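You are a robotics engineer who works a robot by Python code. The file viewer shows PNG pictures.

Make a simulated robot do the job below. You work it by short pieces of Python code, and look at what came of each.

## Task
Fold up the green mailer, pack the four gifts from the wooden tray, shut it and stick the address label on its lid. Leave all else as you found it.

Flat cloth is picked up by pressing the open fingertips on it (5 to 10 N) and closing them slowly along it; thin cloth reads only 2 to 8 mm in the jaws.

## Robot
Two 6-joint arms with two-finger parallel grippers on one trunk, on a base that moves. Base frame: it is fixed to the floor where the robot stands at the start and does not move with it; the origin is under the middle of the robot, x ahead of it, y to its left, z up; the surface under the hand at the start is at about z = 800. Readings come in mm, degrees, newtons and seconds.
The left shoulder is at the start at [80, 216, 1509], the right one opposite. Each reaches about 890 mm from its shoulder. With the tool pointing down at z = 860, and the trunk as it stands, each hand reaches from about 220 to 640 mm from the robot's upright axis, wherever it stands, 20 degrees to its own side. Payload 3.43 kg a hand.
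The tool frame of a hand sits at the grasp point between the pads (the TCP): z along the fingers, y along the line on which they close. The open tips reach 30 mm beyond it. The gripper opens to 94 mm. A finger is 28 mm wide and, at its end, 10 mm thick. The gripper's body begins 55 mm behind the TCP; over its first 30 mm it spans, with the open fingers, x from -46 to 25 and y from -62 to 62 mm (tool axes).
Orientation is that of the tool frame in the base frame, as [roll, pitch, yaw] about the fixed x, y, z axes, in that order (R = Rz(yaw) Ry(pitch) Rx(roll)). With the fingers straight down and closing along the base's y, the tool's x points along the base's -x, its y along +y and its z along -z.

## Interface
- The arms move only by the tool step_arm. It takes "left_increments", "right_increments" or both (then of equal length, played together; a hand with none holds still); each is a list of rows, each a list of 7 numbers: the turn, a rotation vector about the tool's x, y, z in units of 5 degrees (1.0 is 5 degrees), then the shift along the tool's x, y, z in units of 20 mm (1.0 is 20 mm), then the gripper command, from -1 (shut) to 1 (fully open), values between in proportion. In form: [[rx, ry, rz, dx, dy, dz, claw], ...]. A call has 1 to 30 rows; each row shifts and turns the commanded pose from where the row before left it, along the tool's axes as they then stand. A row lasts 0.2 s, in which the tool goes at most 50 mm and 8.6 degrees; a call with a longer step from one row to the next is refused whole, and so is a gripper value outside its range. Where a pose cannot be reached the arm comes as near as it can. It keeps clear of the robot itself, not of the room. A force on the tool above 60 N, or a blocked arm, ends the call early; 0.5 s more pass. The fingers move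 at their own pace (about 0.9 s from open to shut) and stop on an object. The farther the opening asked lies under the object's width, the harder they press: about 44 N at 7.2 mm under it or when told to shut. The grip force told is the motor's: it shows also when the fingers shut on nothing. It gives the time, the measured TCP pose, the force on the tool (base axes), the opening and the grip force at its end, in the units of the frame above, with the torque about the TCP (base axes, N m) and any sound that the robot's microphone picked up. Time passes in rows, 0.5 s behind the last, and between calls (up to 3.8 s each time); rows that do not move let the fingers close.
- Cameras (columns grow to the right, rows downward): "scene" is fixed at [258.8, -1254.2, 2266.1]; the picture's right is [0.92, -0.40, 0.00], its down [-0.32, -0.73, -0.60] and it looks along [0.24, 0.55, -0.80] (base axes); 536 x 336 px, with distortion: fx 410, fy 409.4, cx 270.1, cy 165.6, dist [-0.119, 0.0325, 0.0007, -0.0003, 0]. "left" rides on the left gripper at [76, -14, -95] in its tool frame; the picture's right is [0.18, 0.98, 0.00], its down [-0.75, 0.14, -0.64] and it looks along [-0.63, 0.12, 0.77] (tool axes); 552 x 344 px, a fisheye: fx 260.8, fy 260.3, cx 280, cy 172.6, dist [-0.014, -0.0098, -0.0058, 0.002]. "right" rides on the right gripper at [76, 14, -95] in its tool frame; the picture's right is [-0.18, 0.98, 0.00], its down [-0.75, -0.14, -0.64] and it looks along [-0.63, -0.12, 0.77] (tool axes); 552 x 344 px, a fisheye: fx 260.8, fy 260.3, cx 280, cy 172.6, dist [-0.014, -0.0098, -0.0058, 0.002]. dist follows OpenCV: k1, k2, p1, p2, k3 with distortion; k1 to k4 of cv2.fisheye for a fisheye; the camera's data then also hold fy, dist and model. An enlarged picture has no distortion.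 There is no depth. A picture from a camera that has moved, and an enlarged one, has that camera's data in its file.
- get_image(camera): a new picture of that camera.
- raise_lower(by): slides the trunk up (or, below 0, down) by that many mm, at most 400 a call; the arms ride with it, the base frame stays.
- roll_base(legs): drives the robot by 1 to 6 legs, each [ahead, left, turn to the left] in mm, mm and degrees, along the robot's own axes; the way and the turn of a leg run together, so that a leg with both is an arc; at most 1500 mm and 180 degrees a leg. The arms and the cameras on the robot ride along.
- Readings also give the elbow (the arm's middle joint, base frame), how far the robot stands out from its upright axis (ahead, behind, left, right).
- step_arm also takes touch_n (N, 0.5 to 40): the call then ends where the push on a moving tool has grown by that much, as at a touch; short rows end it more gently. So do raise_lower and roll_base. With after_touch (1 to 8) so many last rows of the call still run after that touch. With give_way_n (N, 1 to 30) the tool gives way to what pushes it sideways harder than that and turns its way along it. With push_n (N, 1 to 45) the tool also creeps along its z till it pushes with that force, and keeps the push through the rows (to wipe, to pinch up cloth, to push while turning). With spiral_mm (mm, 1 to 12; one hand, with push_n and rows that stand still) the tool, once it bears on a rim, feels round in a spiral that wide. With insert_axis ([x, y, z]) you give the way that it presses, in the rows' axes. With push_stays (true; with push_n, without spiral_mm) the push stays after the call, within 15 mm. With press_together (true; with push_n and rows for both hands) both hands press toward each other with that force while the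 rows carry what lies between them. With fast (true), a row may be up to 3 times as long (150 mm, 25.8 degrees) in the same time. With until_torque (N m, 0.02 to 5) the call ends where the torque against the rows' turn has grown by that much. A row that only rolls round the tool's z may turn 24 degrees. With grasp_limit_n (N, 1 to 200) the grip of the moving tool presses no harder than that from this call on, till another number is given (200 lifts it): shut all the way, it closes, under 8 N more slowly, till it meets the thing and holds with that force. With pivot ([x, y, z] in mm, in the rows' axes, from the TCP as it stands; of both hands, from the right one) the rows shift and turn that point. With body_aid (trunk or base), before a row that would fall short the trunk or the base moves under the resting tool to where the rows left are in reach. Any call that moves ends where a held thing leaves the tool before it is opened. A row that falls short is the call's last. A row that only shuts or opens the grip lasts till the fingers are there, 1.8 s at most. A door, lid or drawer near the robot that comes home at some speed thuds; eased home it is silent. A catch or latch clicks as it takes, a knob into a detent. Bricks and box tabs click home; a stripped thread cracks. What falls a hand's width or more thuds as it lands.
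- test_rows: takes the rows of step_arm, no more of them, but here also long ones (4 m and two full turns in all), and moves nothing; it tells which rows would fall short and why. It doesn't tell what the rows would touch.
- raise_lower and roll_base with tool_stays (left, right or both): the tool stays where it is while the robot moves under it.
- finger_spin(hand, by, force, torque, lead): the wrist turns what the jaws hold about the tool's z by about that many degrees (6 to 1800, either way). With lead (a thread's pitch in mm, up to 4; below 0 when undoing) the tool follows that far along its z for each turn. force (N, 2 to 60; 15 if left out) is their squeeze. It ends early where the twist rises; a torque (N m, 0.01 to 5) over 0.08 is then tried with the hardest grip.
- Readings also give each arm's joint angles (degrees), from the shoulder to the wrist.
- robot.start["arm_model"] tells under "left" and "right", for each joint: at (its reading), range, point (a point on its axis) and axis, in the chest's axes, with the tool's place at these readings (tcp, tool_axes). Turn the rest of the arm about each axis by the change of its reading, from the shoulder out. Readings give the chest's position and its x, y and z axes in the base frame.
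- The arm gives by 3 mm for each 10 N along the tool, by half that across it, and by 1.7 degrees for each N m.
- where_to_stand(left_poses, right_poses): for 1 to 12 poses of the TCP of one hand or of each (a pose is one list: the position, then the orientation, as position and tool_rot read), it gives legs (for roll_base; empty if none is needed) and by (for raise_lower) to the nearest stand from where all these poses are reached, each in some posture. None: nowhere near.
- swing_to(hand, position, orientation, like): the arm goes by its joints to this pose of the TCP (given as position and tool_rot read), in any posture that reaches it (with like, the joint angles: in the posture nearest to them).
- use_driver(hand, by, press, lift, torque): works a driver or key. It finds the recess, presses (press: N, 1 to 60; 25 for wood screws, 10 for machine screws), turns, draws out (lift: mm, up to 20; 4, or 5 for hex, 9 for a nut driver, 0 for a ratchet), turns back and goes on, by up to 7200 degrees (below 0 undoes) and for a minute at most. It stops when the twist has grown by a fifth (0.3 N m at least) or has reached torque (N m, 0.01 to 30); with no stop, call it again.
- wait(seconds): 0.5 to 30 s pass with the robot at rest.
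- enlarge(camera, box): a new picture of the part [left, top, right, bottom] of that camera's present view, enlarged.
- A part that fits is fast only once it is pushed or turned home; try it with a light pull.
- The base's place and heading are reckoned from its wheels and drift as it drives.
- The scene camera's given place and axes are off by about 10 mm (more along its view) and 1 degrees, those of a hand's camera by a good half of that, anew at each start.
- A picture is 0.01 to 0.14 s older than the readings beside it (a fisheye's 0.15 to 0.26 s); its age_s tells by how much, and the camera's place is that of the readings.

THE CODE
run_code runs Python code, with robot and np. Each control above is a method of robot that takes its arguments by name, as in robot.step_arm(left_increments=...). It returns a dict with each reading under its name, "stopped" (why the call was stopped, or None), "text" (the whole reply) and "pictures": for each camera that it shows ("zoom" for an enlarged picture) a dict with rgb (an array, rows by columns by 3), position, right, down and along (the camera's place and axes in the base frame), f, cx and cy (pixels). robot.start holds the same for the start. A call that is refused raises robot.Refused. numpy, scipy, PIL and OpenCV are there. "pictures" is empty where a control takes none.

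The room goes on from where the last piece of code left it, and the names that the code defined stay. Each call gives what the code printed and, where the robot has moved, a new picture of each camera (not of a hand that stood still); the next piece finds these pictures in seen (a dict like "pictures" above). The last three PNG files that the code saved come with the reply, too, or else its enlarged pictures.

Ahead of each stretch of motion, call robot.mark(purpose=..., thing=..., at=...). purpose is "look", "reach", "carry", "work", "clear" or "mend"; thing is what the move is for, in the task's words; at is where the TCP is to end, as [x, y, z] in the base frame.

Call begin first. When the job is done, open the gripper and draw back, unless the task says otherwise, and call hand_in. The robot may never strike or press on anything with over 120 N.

Request:
begin()

```text
The code runs in /workdir/runs/start0.
time_s: 0.0
left_position: [490.8, -50.5, 1092.3]
left_tool_rot: [-179.9, 0.0, 180.0]
left_force: [-0.4, 0.3, 0.2]
left_wrist_torque: [-0.01, -0.03, 0.0]
left_opening: 94.1
left_grasp_force: 0.1
left_joint angles: [-32.9, 24.9, 0.0, 90.3, 0.0, -115.2, 32.9]
left_elbow: [236.2, 115.1, 1196.8]
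right_position: [457.6, -444.0, 1015.1]
right_tool_rot: [-180.0, 0.0, -179.9]
right_force: [-0.9, 0.5, 0.5]
right_wrist_torque: [-0.01, 0.03, -0.04]
right_opening: 93.9
right_grasp_force: 0.1
right_joint angles: [31.1, 14.4, 0.0, 91.9, 0.0, -106.3, -31.1]
right_elbow: [188.9, -279.1, 1168.2]
trunk travel left (down, up): [-840.0, 0.0]
robot x, y, heading: [-0.2, -2.2, -0.1]
stands out: [545.0, 332.0, 312.0, 505.0]
chest position: [0.1, -0.5, 1508.0]
chest axes: [[1.0, 0.0, -0.0002], [0.0, 1.0, 0.0001], [0.0002, -0.0001, 1.0]]
at 0 s; pictures: scene, right, left
```

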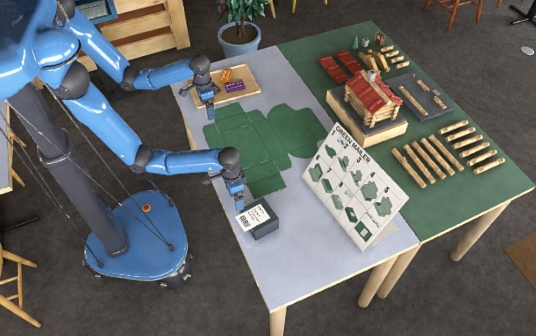

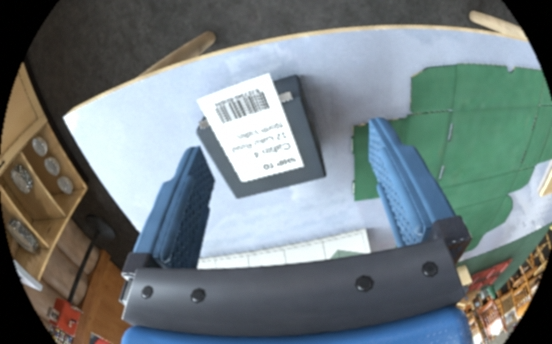

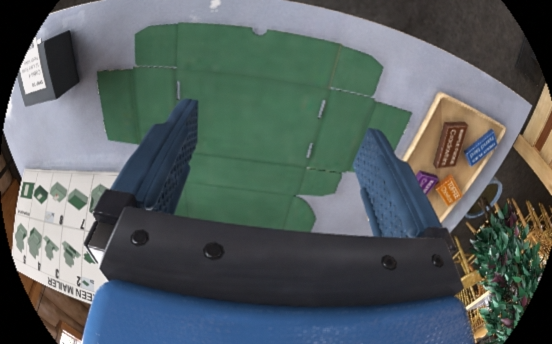

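```python
from PIL import Image
import cv2, json
def show(rgb,name,scale=1):
    im=Image.fromarray(rgb)
    if scale!=1: im=im.resize((int(im.width*scale),int(im.height*scale)),Image.LANCZOS)
    im.save(name)
print({k:(v if k not in('pictures',) else None) for k,v in robot.start.items()})
for k,p in robot.start['pictures'].items():
    print(k,{a:b for a,b in p.items() if a!='rgb'})
r=robot.enlarge(camera='scene',box=[295,115,415,255]); show(r['pictures']['zoom']['rgb'],'a.png'); print(r['text'], r['pictures']['zoom']['rgb'].shape)
r=robot.enlarge(camera='scene',box=[180,85,340,215]); show(r['pictures']['zoom']['rgb'],'b.png')
r=robot.enlarge(camera='scene',box=[180,55,280,120]); show(r['pictures']['zoom']['rgb'],'c.png')
```

```text
{'stopped': None, 'text': 'time_s: 0.0\nleft_position: [490.8, -50.5, 1092.3]\nleft_tool_rot: [-179.9, 0.0, 180.0]\nleft_force: [-0.4, 0.3, 0.2]\nleft_wrist_torque: [-0.01, -0.03, 0.0]\nleft_opening: 94.1\nleft_grasp_force: 0.1\nleft_joint angles: [-32.9, 24.9, 0.0, 90.3, 0.0, -115.2, 32.9]\nleft_elbow: [236.2, 115.1, 1196.8]\nright_position: [457.6, -444.0, 1015.1]\nright_tool_rot: [-180.0, 0.0, -179.9]\nright_force: [-0.9, 0.5, 0.5]\nright_wrist_torque: [-0.01, 0.03, -0.04]\nright_opening: 93.9\nright_grasp_force: 0.1\nright_joint angles: [31.1, 14.4, 0.0, 91.9, 0.0, -106.3, -31.1]\nright_elbow: [188.9, -279.1, 1168.2]\ntrunk travel left (down, up): [-840.0, 0.0]\nrobot x, y, heading: [-0.2, -2.2, -0.1]\nstands out: [545.0, 332.0, 312.0, 505.0]\nchest position: [0.1, -0.5, 1508.0]\nchest axes: [[1.0, 0.0, -0.0002], [0.0, 1.0, 0.0001], [0.0002, -0.0001, 1.0]]', 'time_s': 0.0, 'left_position': [490.8, -50.5, 1092.3], 'left_tool_rot': [-179.9, 0.0, 180.0], 'left_force': [-0.4, 0.3, 0.2], 'left_wrist_torque': [-0.01, -0.03, 0.0], 'left_opening':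 94.1, 'left_grasp_force': 0.1, 'left_joint angles': [-32.9, 24.9, 0.0, 90.3, 0.0, -115.2, 32.9], 'left_elbow': [236.2, 115.1, 1196.8], 'right_position': [457.6, -444.0, 1015.1], 'right_tool_rot': [-180.0, 0.0, -179.9], 'right_force': [-0.9, 0.5, 0.5], 'right_wrist_torque': [-0.01, 0.03, -0.04], 'right_opening': 93.9, 'right_grasp_force': 0.1, 'right_joint angles': [31.1, 14.4, 0.0, 91.9, 0.0, -106.3, -31.1], 'right_elbow': [188.9, -279.1, 1168.2], 'trunk travel left (down, up)': [-840.0, 0.0], 'robot x, y, heading': [-0.2, -2.2, -0.1], 'stands out': [545.0, 332.0, 312.0, 505.0], 'chest position': [0.1, -0.5, 1508.0], 'chest axes': [[1.0, 0.0, -0.0002], [0.0, 1.0, 0.0001], [0.0002, -0.0001, 1.0]], 'pictures': None, 'arm_model': {'left': {'at': [-32.87, 24.95, 0.0, 90.34, 0.0, -115.17, 32.87], 'range': [[-107.0, 107.0], [-66.0, 124.0], [0.0, 0.0], [2.0, 147.0], [-164.0, 164.0], [-115.0, 115.0], [-172.0, 172.0]], 'point': [[79.6, 215.8, 102.1], [79.7, 215.8, 0.2], [118.2, 190.9, -98.4], [236.3, 114.6, -312.8], [326.8, 56.1, -302.8], [490.7, -49.8, -210.5], [490.9, -49.9, -280.5]], 'axis': [[-0.0002, 0.0001, 1.0], [-0.5427, -0.8399, 0.0], [0.0, 0.0, 0.0], [-0.5427, -0.8399, 0.0], [-0.7594, 0.4907, -0.4273], [-0.5427, -0.8399, -0.0001], [-0.0019, 0.0012, 1.0]], 'slides': [False, False, False, False, False, False, False], 'tcp': [491.1, -50.0, -415.5], 'tool_axes': [[-1.0, 0.0, -0.0019], [0.0, 1.0, -0.0012], [0.0019, -0.0012, -1.0]]}, 'right': {'at': [31.08, 14.38, 0.0, 91.93, 0.0, -106.32, -31.08], 'range': [[-107.0, 107.0], [-66.0, 124.0], [0.0, 0.0], [2.0, 147.0], [-164.0, 164.0], [-115.0, 115.0], [-172.0, 172.0]], 'point': [[79.6, -215.5, 102.1], [79.7, -215.5, 0.3], [102.8, -229.4, -105.1], [187.6, -280.5, -341.6], [280.0, -336.2, -348.6], [457.5, -443.2, -287.8], [457.5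, -443.2, -357.8]], 'axis': [[0.0002, -0.0001, -1.0], [-0.5162, -0.8565, 0.0], [0.0, 0.0, 0.0], [-0.5162, -0.8565, 0.0], [0.8219, -0.4954, 0.2811], [-0.5162, -0.8564, 0.0001], [0.0001, -0.0001, -1.0]], 'slides': [False, False, False, False, False, False, False], 'tcp': [457.5, -443.2, -492.8], 'tool_axes': [[-1.0, 0.0, -0.0001], [0.0, 1.0, -0.0001], [0.0001, -0.0001, -1.0]]}}}
scene {'position': array([  258.8, -1254.2,  2266.1]), 'right': array([ 0.9183, -0.396 ,  0.    ]), 'down': array([-0.3169, -0.735 , -0.5995]), 'along': array([ 0.2374,  0.5505, -0.8004]), 'f': 410.0, 'cx': 270.1, 'cy': 165.6, 'fy': 409.4, 'dist': array([-0.119 ,  0.0325,  0.0007, -0.0003,  0.    ]), 'model': 'radial', 'age_s': 0.089}
right {'position': array([ 383.2, -429.6, 1109.7]), 'right': array([ 0.1833,  0.983 , -0.0011]), 'down': array([ 0.7535, -0.1398,  0.6424]), 'along': array([ 0.6313, -0.1186, -0.7664]), 'f': 260.8, 'cx': 280.0, 'cy': 172.6, 'fy': 260.3, 'dist': array([-0.014 , -0.0098, -0.0058,  0.002 ]), 'model': 'fisheye', 'age_s': 0.191}
left {'position': array([ 414.3,  -62.7, 1187.8]), 'right': array([-0.1837,  0.983 , -0.0019]), 'down': array([0.7535, 0.1421, 0.6419]), 'along': array([ 0.6313,  0.1166, -0.7668]), 'f': 260.8, 'cx': 280.0, 'cy': 172.6, 'fy': 260.3, 'dist': array([-0.014 , -0.0098, -0.0058,  0.002 ]), 'model': 'fisheye', 'age_s': 0.173}
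2.32 times; it has an f, cx and cy of its own (332, 536, 3)
at 0 s; pictures: a.png, b.png, c.png
```

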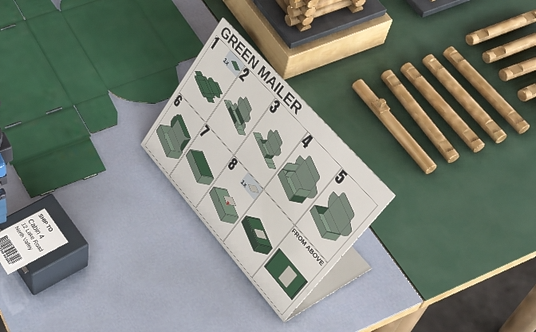

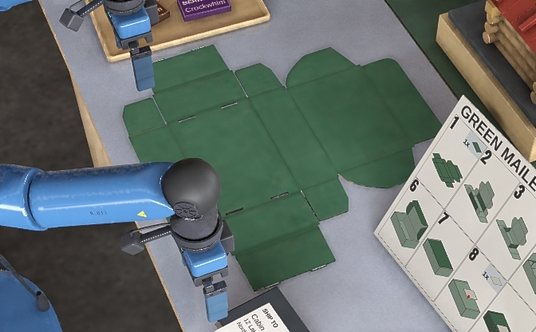

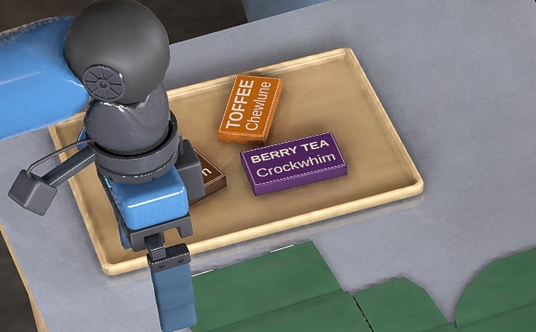

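```python
def zoom(cam,box,name=None,scale=2):
    r=robot.enlarge(camera=cam,box=box); p=r['pictures']['zoom']
    if name: show(p['rgb'],name,scale)
    return p
z1=zoom('scene',[310,125,375,175],'a.png')
z2=zoom('scene',[340,160,410,215],'b.png')
z3=zoom('scene',[300,160,370,215],'c.png')
print({a:b for a,b in z1.items() if a!='rgb'})
```

```text
{'position': array([  258.8, -1254.2,  2266.1]), 'right': array([ 0.9183, -0.396 ,  0.    ]), 'down': array([-0.3169, -0.735 , -0.5995]), 'along': array([ 0.2374,  0.5505, -0.8004]), 'f': 2695.2, 'cx': -211.6, 'cy': 269.7, 'age_s': 0.089}
at 0 s; pictures: a.png, b.png, c.png
```

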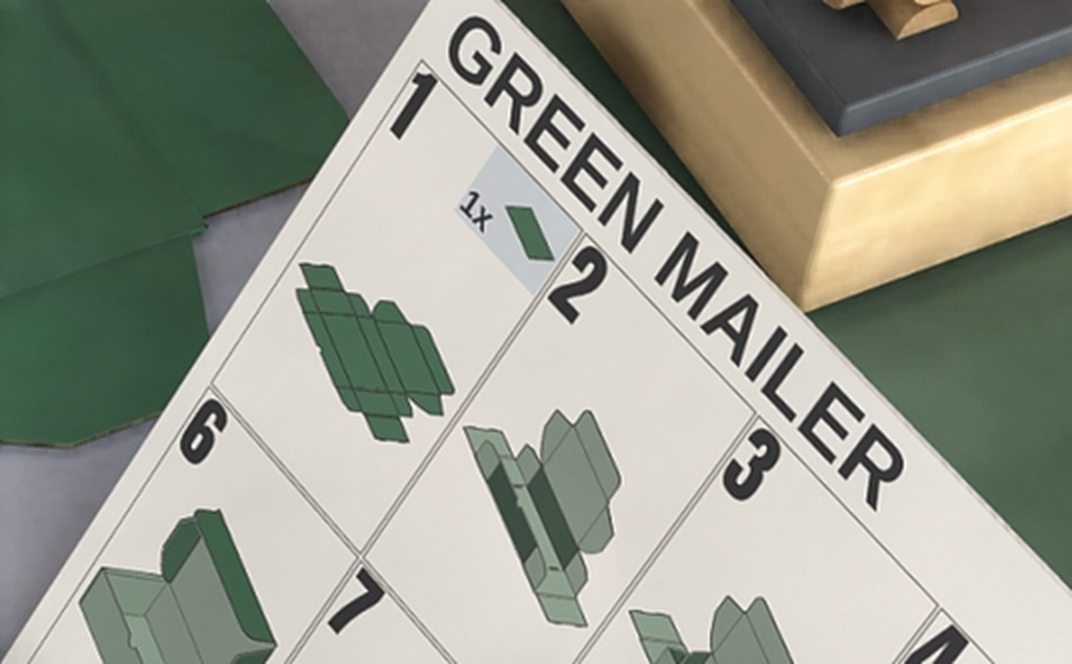

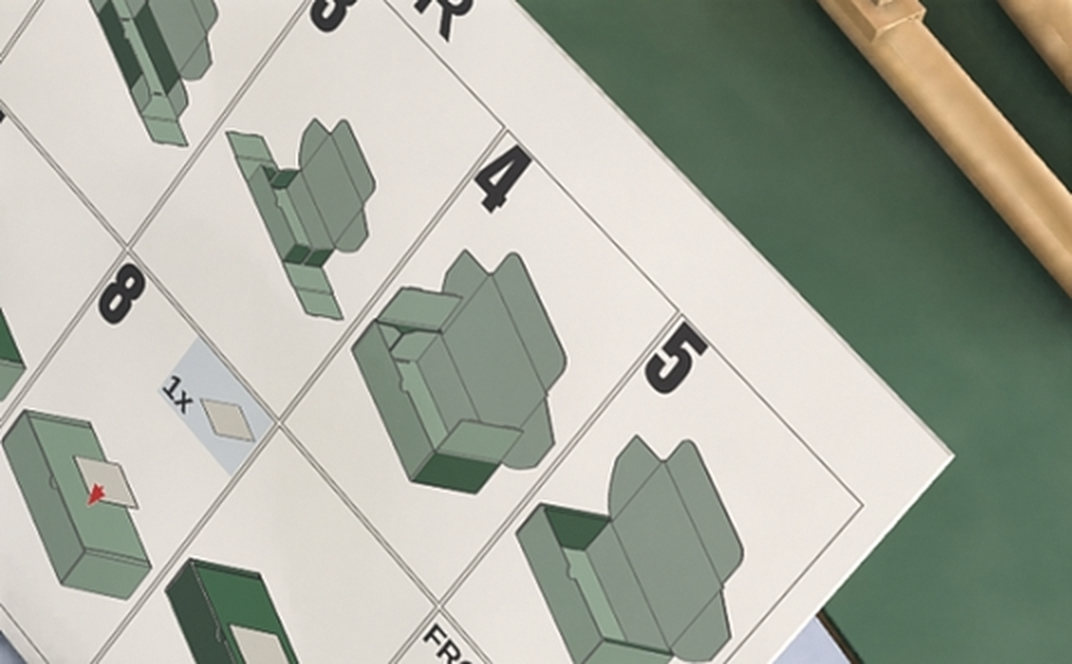

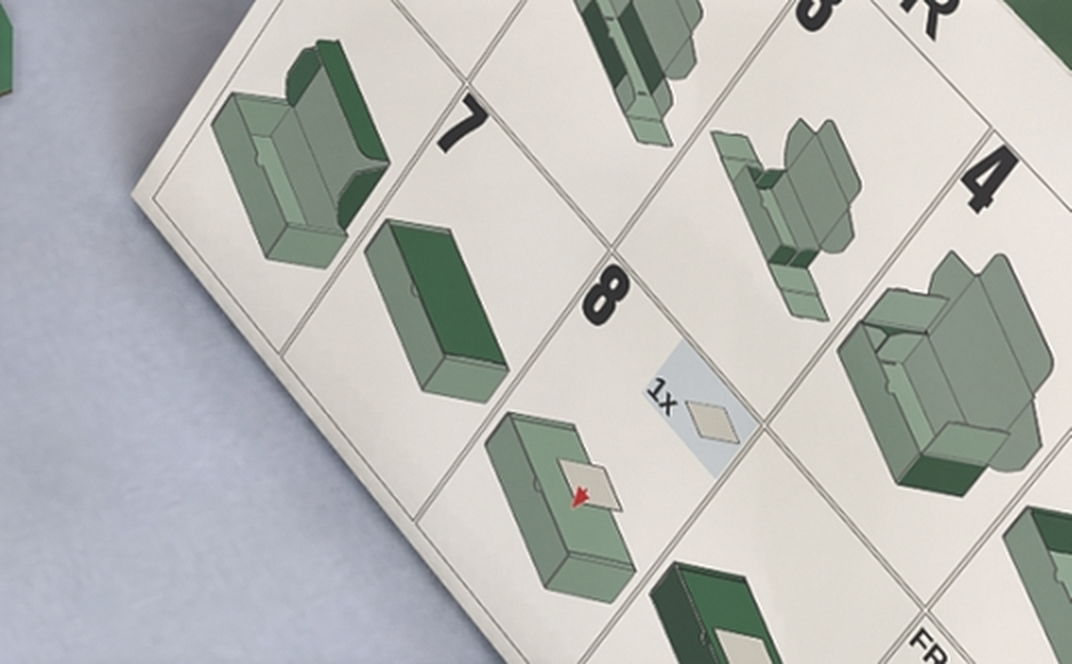

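```python
from scipy.spatial.transform import Rotation as Rot
def proj(p,P):
    P=np.asarray(P,float); d=P-np.asarray(p['position'])
    x=d@np.asarray(p['right']); y=d@np.asarray(p['down']); z=d@np.asarray(p['along'])
    f=p['f']; fy=p.get('fy',f); m=p.get('model')
    if m=='fisheye':
        r=np.hypot(x,y); th=np.arctan2(r,z); k=p['dist']
        td=th*(1+k[0]*th**2+k[1]*th**4+k[2]*th**6+k[3]*th**8)
        s=td/np.maximum(r,1e-9); u=x*s; v=y*s
        bad=th>1.45
    else:
        u=x/z; v=y/z; bad=z<=0
        if m=='radial':
            k1,k2,p1,p2,k3=p['dist']; r2=u*u+v*v; s=1+k1*r2+k2*r2**2+k3*r2**3
            u,v=u*s+2*p1*u*v+p2*(r2+2*u*u), v*s+p1*(r2+2*v*v)+2*p2*u*v
    U=np.where(bad,-1e4,f*u+p['cx']); V=np.where(bad,-1e4,fy*v+p['cy'])
    return np.stack([U,V],-1)
def ray(p,uv):
    f=p['f']; fy=p.get('fy',f); m=p.get('model')
    K=np.array([[f,0,p['cx']],[0,fy,p['cy']],[0,0,1.]])
    if m=='fisheye':
        a=(uv[0]-p['cx'])/f; b=(uv[1]-p['cy'])/fy; td=np.hypot(a,b); th=td; k=p['dist']
        for _ in range(30): th=td/(1+k[0]*th**2+k[1]*th**4+k[2]*th**6+k[3]*th**8)
        v=np.array([a/td*np.sin(th),b/td*np.sin(th),np.cos(th)])
    elif m=='radial':
        q=cv2.undistortPoints(np.array([[uv]],float),K,np.array(p['dist']))[0,0]; v=np.array([q[0],q[1],1])
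    else: v=np.array([(uv[0]-p['cx'])/f,(uv[1]-p['cy'])/fy,1])
    d=v[0]*np.asarray(p['right'])+v[1]*np.asarray(p['down'])+v[2]*np.asarray(p['along'])
    return np.asarray(p['position'],float), d/np.linalg.norm(d)
def onz(p,uv,z=800):
    o,d=ray(p,uv); return o+d*(z-o[2])/d[2]
def tri(*obs):
    A=np.zeros((3,3)); b=np.zeros(3); L=[]
    for p,uv in obs:
        o,d=ray(p,uv); M=np.eye(3)-np.outer(d,d); A+=M; b+=M@o; L.append((M,o))
    X=np.linalg.solve(A,b); return X,[round(float(np.linalg.norm(M@(X-o))),1) for M,o in L]
def ortho(ps,x0,x1,y0,y1,z=800,s=2,name=None,grid=50,gain=1.0):
    # picture: up=+x, left=+y
    if isinstance(ps,dict): ps=[ps]
    H=int((x1-x0)*s); W=int((y1-y0)*s)
    X,Y=np.meshgrid(x1-np.arange(H)/s,y1-np.arange(W)/s,indexing='ij')
    P=np.stack([X,Y,np.full_like(X,z)],-1)
    out=np.zeros((H,W,3),np.uint8)
    for p in ps:
        uv=proj(p,P).astype(np.float32); h,w=p['rgb'].shape[:2]
        im=cv2.remap(p['rgb'],uv[...,0],uv[...,1],cv2.INTER_CUBIC)
        m=(uv[...,0]>1)&(uv[...,0]<w-2)&(uv[...,1]>1)&(uv[...,1]<h-2)
        out[m]=im[m]
    out=np.clip(out.astype(float)*gain,0,255).astype(np.uint8)
    raw=out.copy()
    if grid:
        for x in range(int(np.ceil(x0/grid))*grid,int(x1)+1,grid):
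            r=int((x1-x)*s); cv2.putText(out,str(x),(2,r-2),0,0.4,(255,255,0),1)
            for y in range(int(np.ceil(y0/grid))*grid,int(y1)+1,grid):
                c=int((y1-y)*s); cv2.drawMarker(out,(c,r),(255,255,0),cv2.MARKER_CROSS,7,1)
        for y in range(int(np.ceil(y0/grid))*grid,int(y1)+1,grid):
            c=int((y1-y)*s); cv2.putText(out,str(y),(c+2,12),0,0.4,(255,255,0),1)
    if name: Image.fromarray(out).save(name)
    return raw
def tiles(cam,box,nx,ny,ov=0.15):
    l,t,r,b=box; w=(r-l)/nx; h=(b-t)/ny; out=[]
    W,H=(536,336) if cam=='scene' else (552,344)
    for i in range(nx):
        for j in range(ny):
            bx=[max(0,l+w*(i-ov)),max(0,t+h*(j-ov)),min(W,l+w*(i+1+ov)),min(H,t+h*(j+1+ov))]
            out.append(zoom(cam,[int(v) for v in bx]))
    return out
S0=robot.start['pictures']
TS0=tiles('scene',[170,50,340,250],3,4)
TL0=tiles('left',[60,10,520,240],5,3)
TR0=tiles('right',[170,50,540,250],4,3)
ortho([S0['scene']]+TS0,300,900,-550,400,s=1.5,name='a.png',gain=1.3)
ortho([S0['left']]+TL0,300,900,-550,400,s=1.5,name='b.png',gain=1.2)
ortho([S0['right']]+TR0,300,900,-550,400,s=1.5,name='c.png');
```

```text
at 0 s; pictures: a.png, b.png, c.png
```

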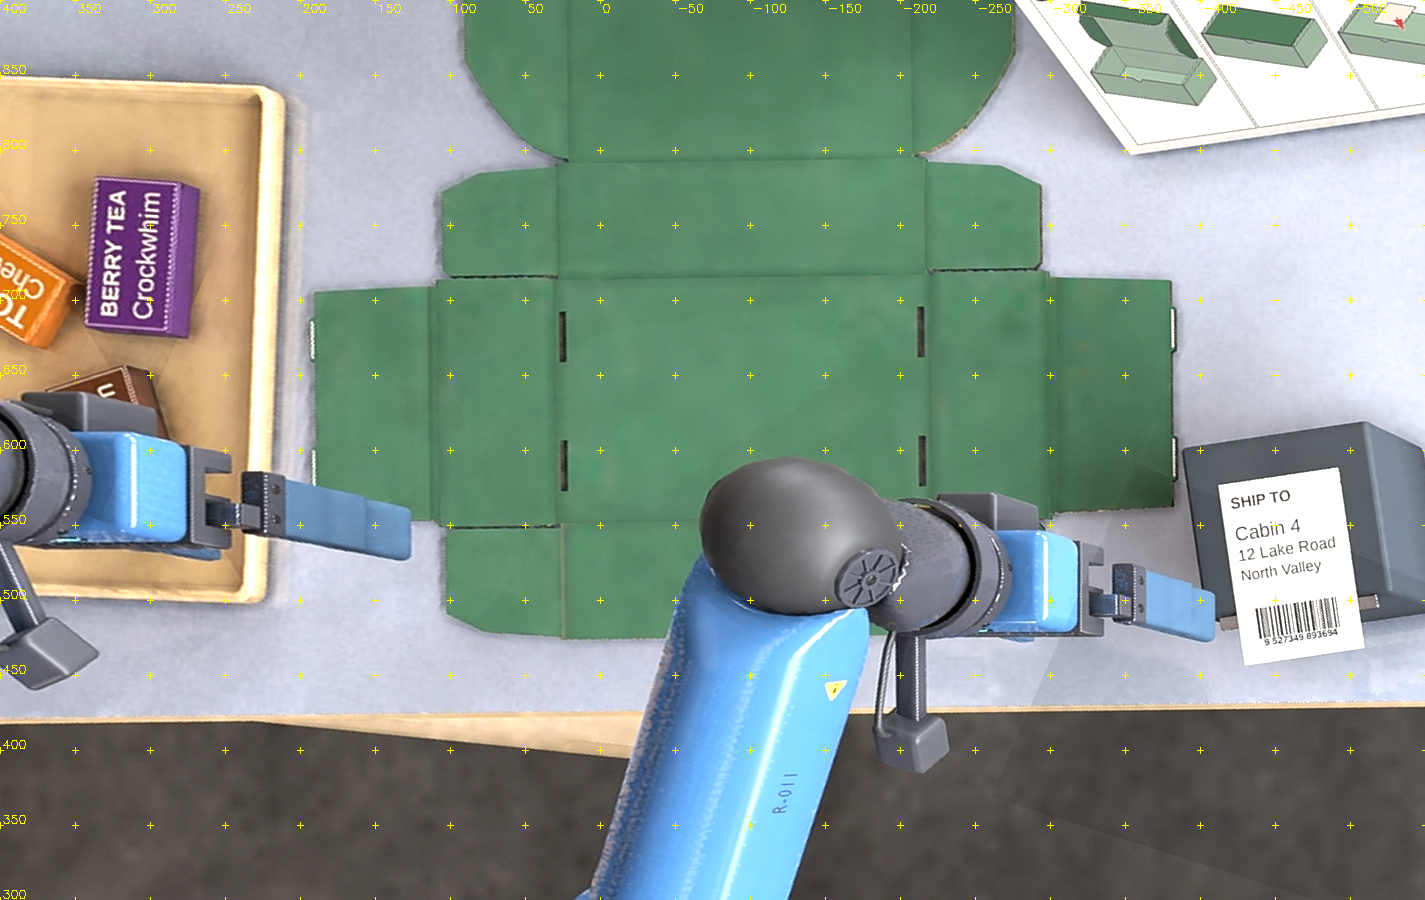

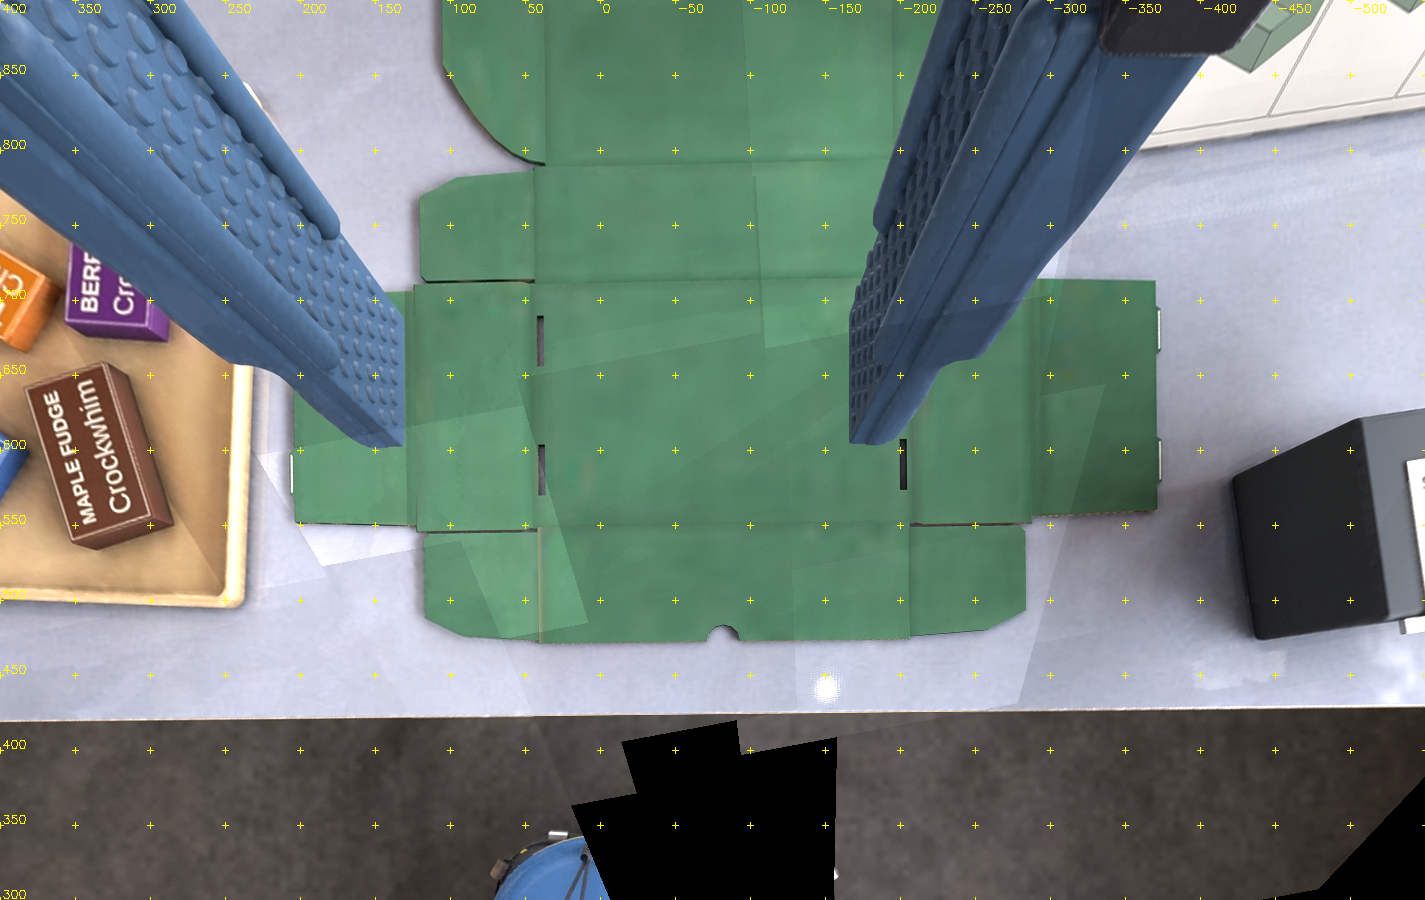

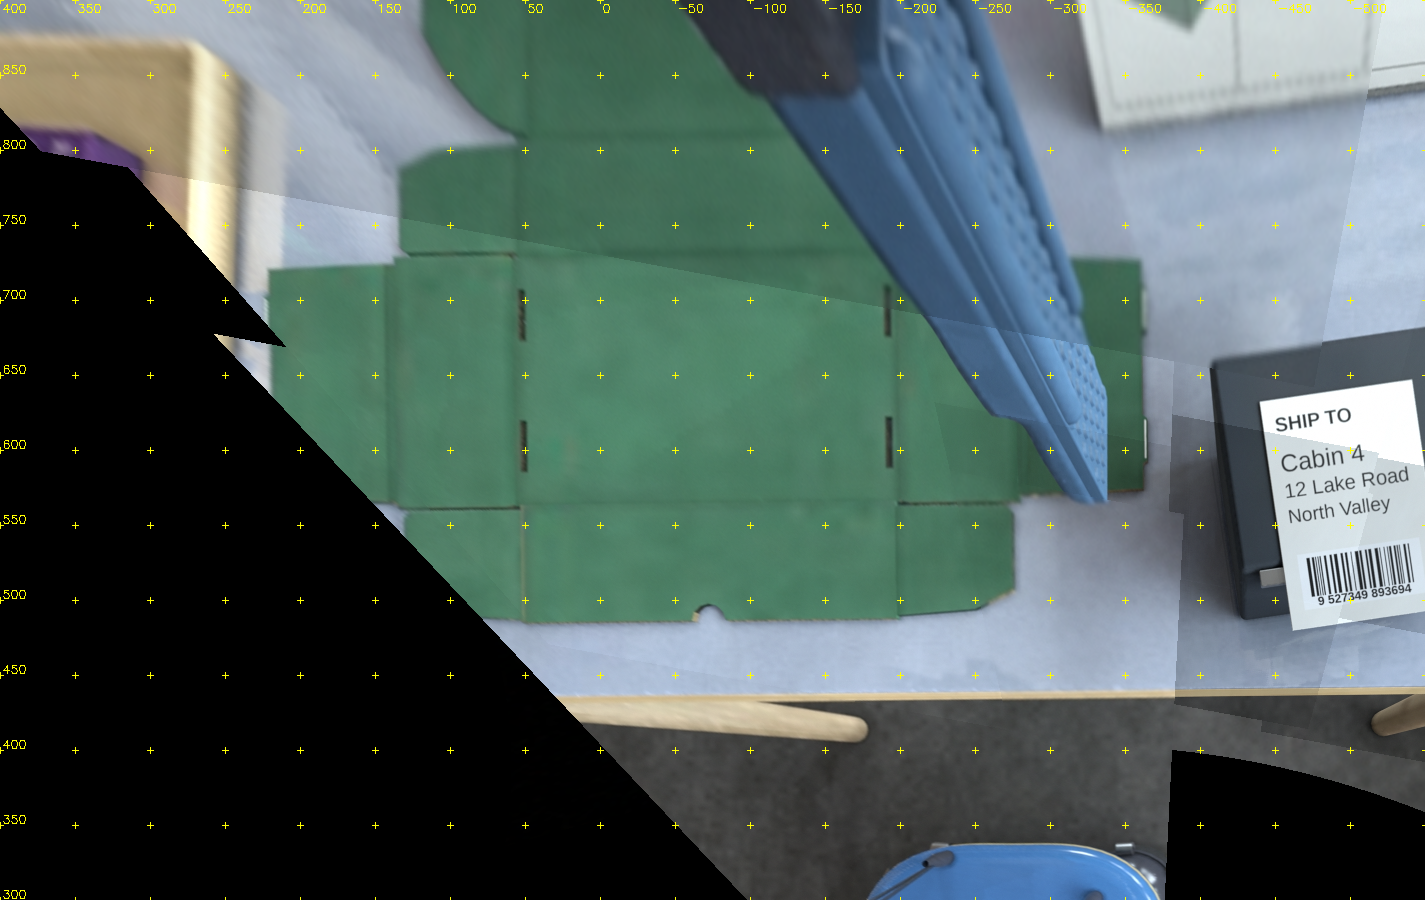

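```python
TS1=tiles('scene',[170,40,420,260],4,4)
ortho([S0['scene']]+TS1,380,1150,-700,550,s=1.2,name='a.png',gain=1.2)
zoom('left',[400,85,520,225],'b.png')
zoom('right',[180,55,345,205],'c.png');
```

```text
at 0 s; pictures: a.png, b.png, c.png
```

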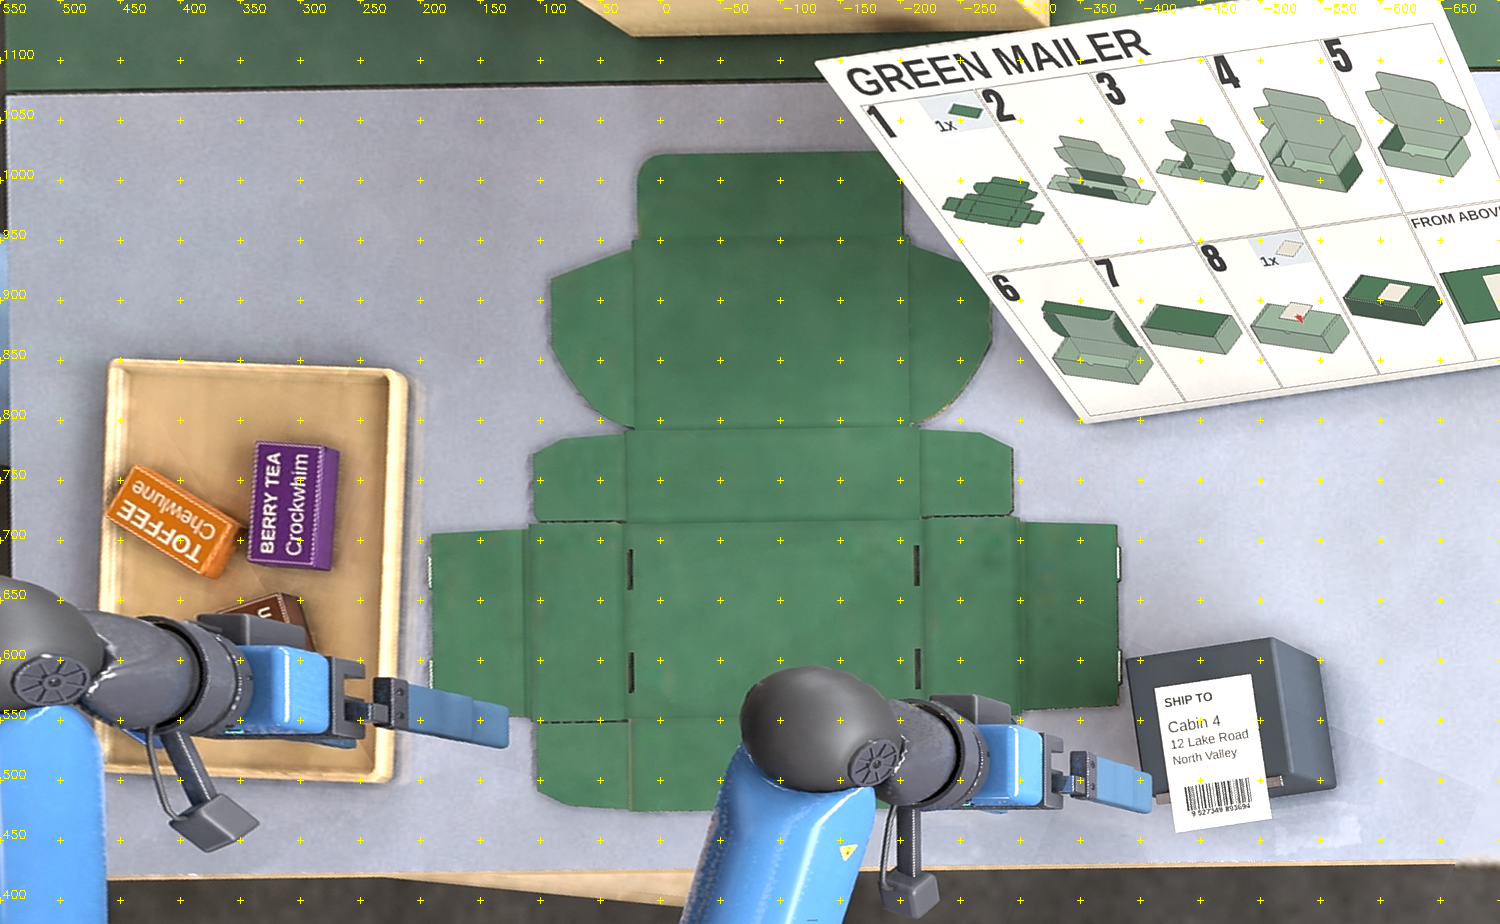

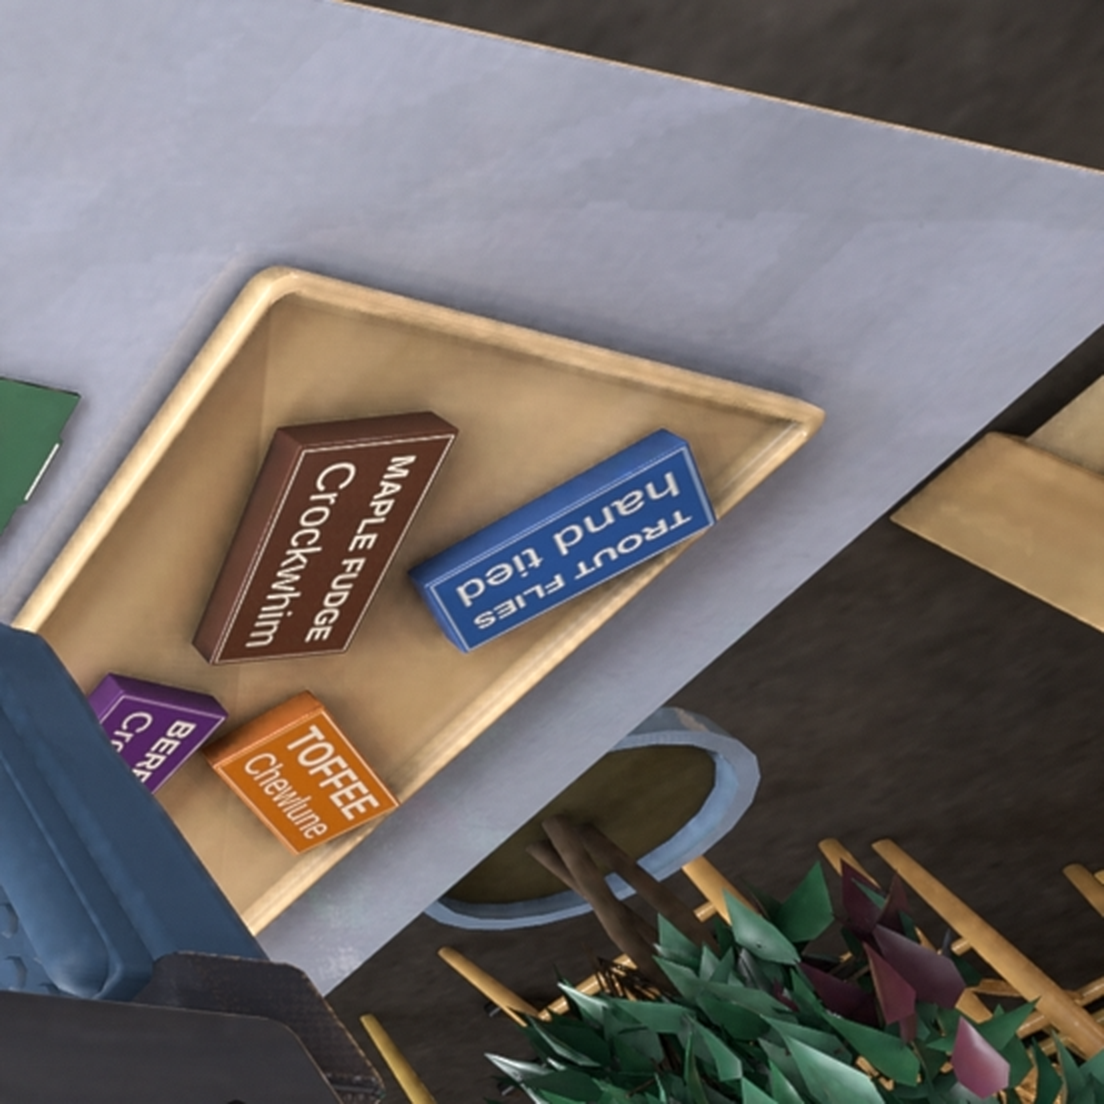

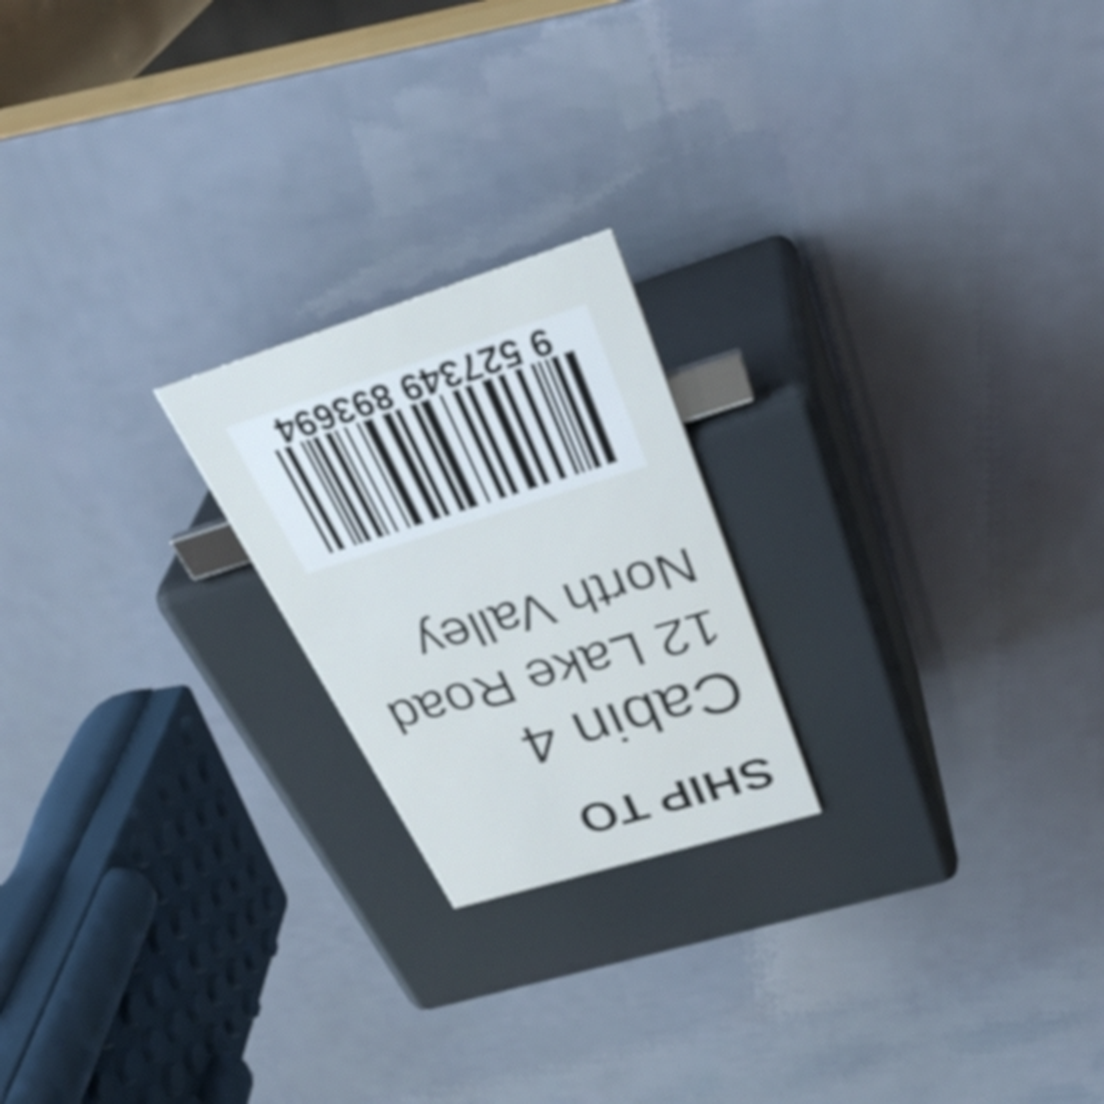

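```python
zoom('left',[85,15,200,150],'a.png')
zoom('left',[310,30,420,150],'b.png')
zoom('right',[345,50,552,250],'c.png');
```

```text
at 0 s; pictures: a.png, b.png, c.png
```

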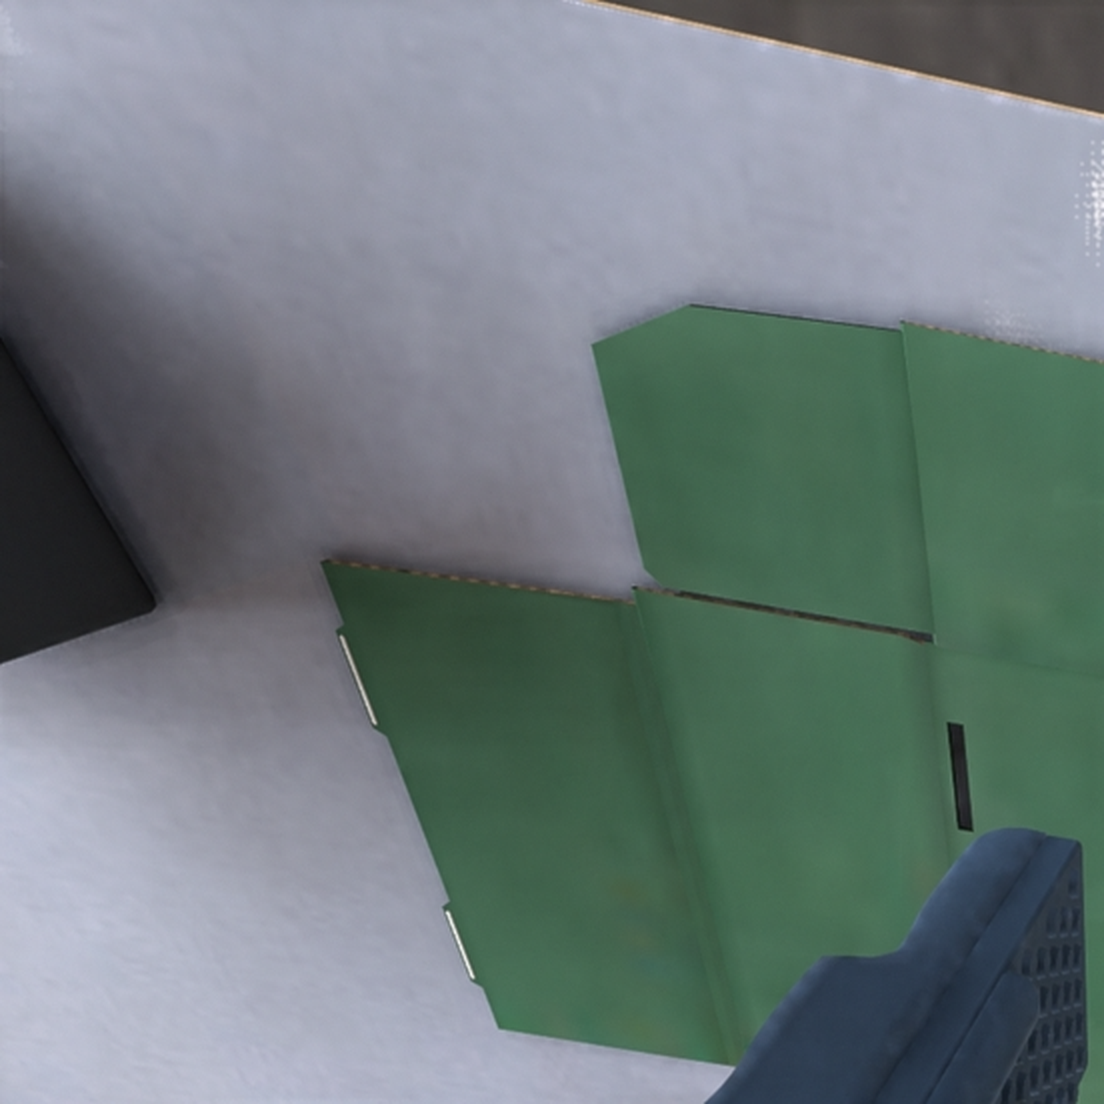

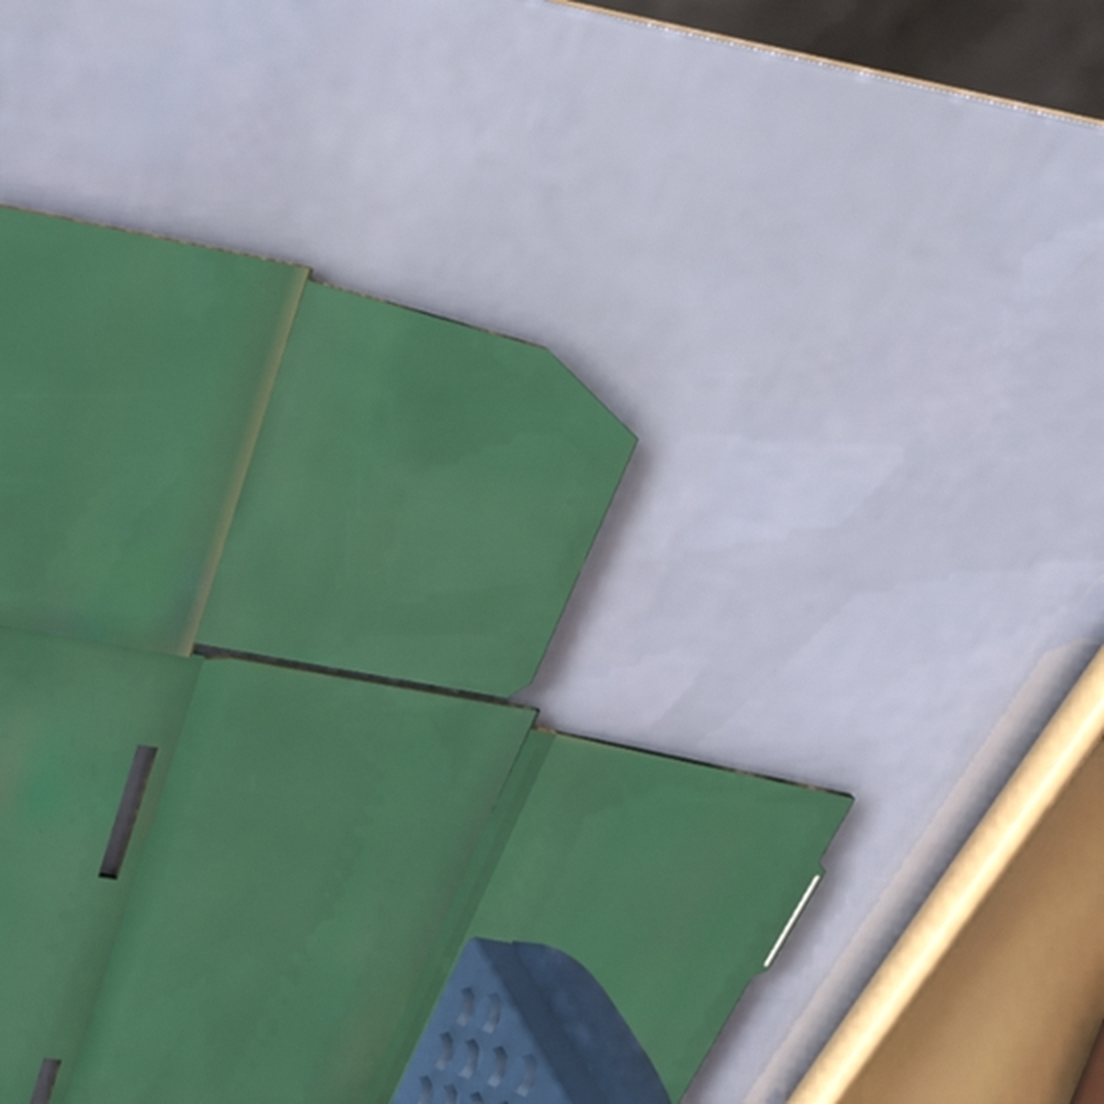

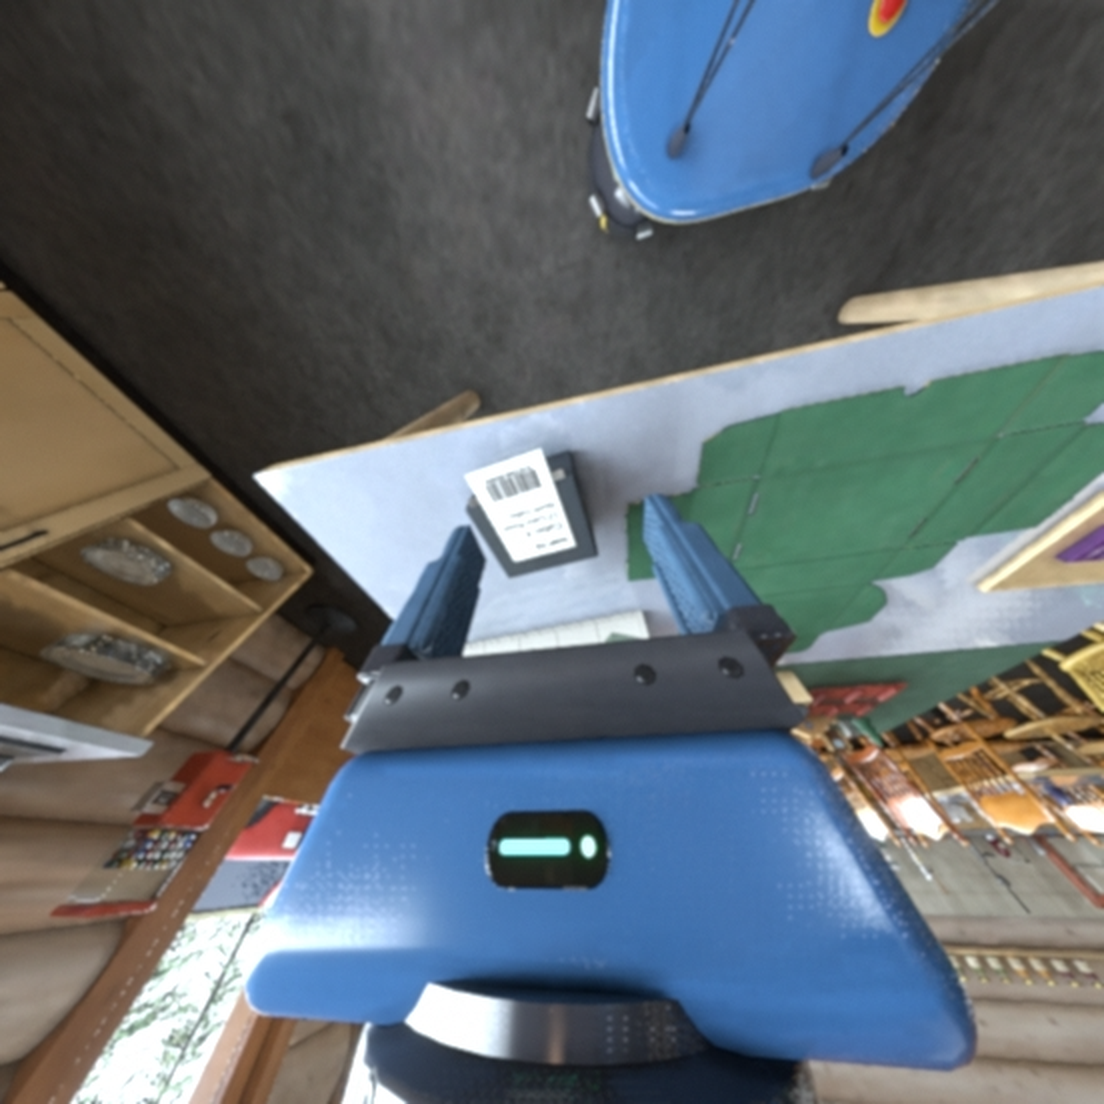

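```python
ortho([S0['left']]+TL0,440,860,-90,230,z=803,s=3.5,name='a.png',gain=1.3,grid=20)
ortho([S0['left']]+TL0,440,860,-400,-80,z=803,s=3.5,name='b.png',gain=1.3,grid=20)
ortho([S0['scene']]+TS0+TS1,680,1050,-320,140,z=803,s=3,name='c.png',gain=1.5,grid=20);
```

```text
at 0 s; pictures: a.png, b.png, c.png
```

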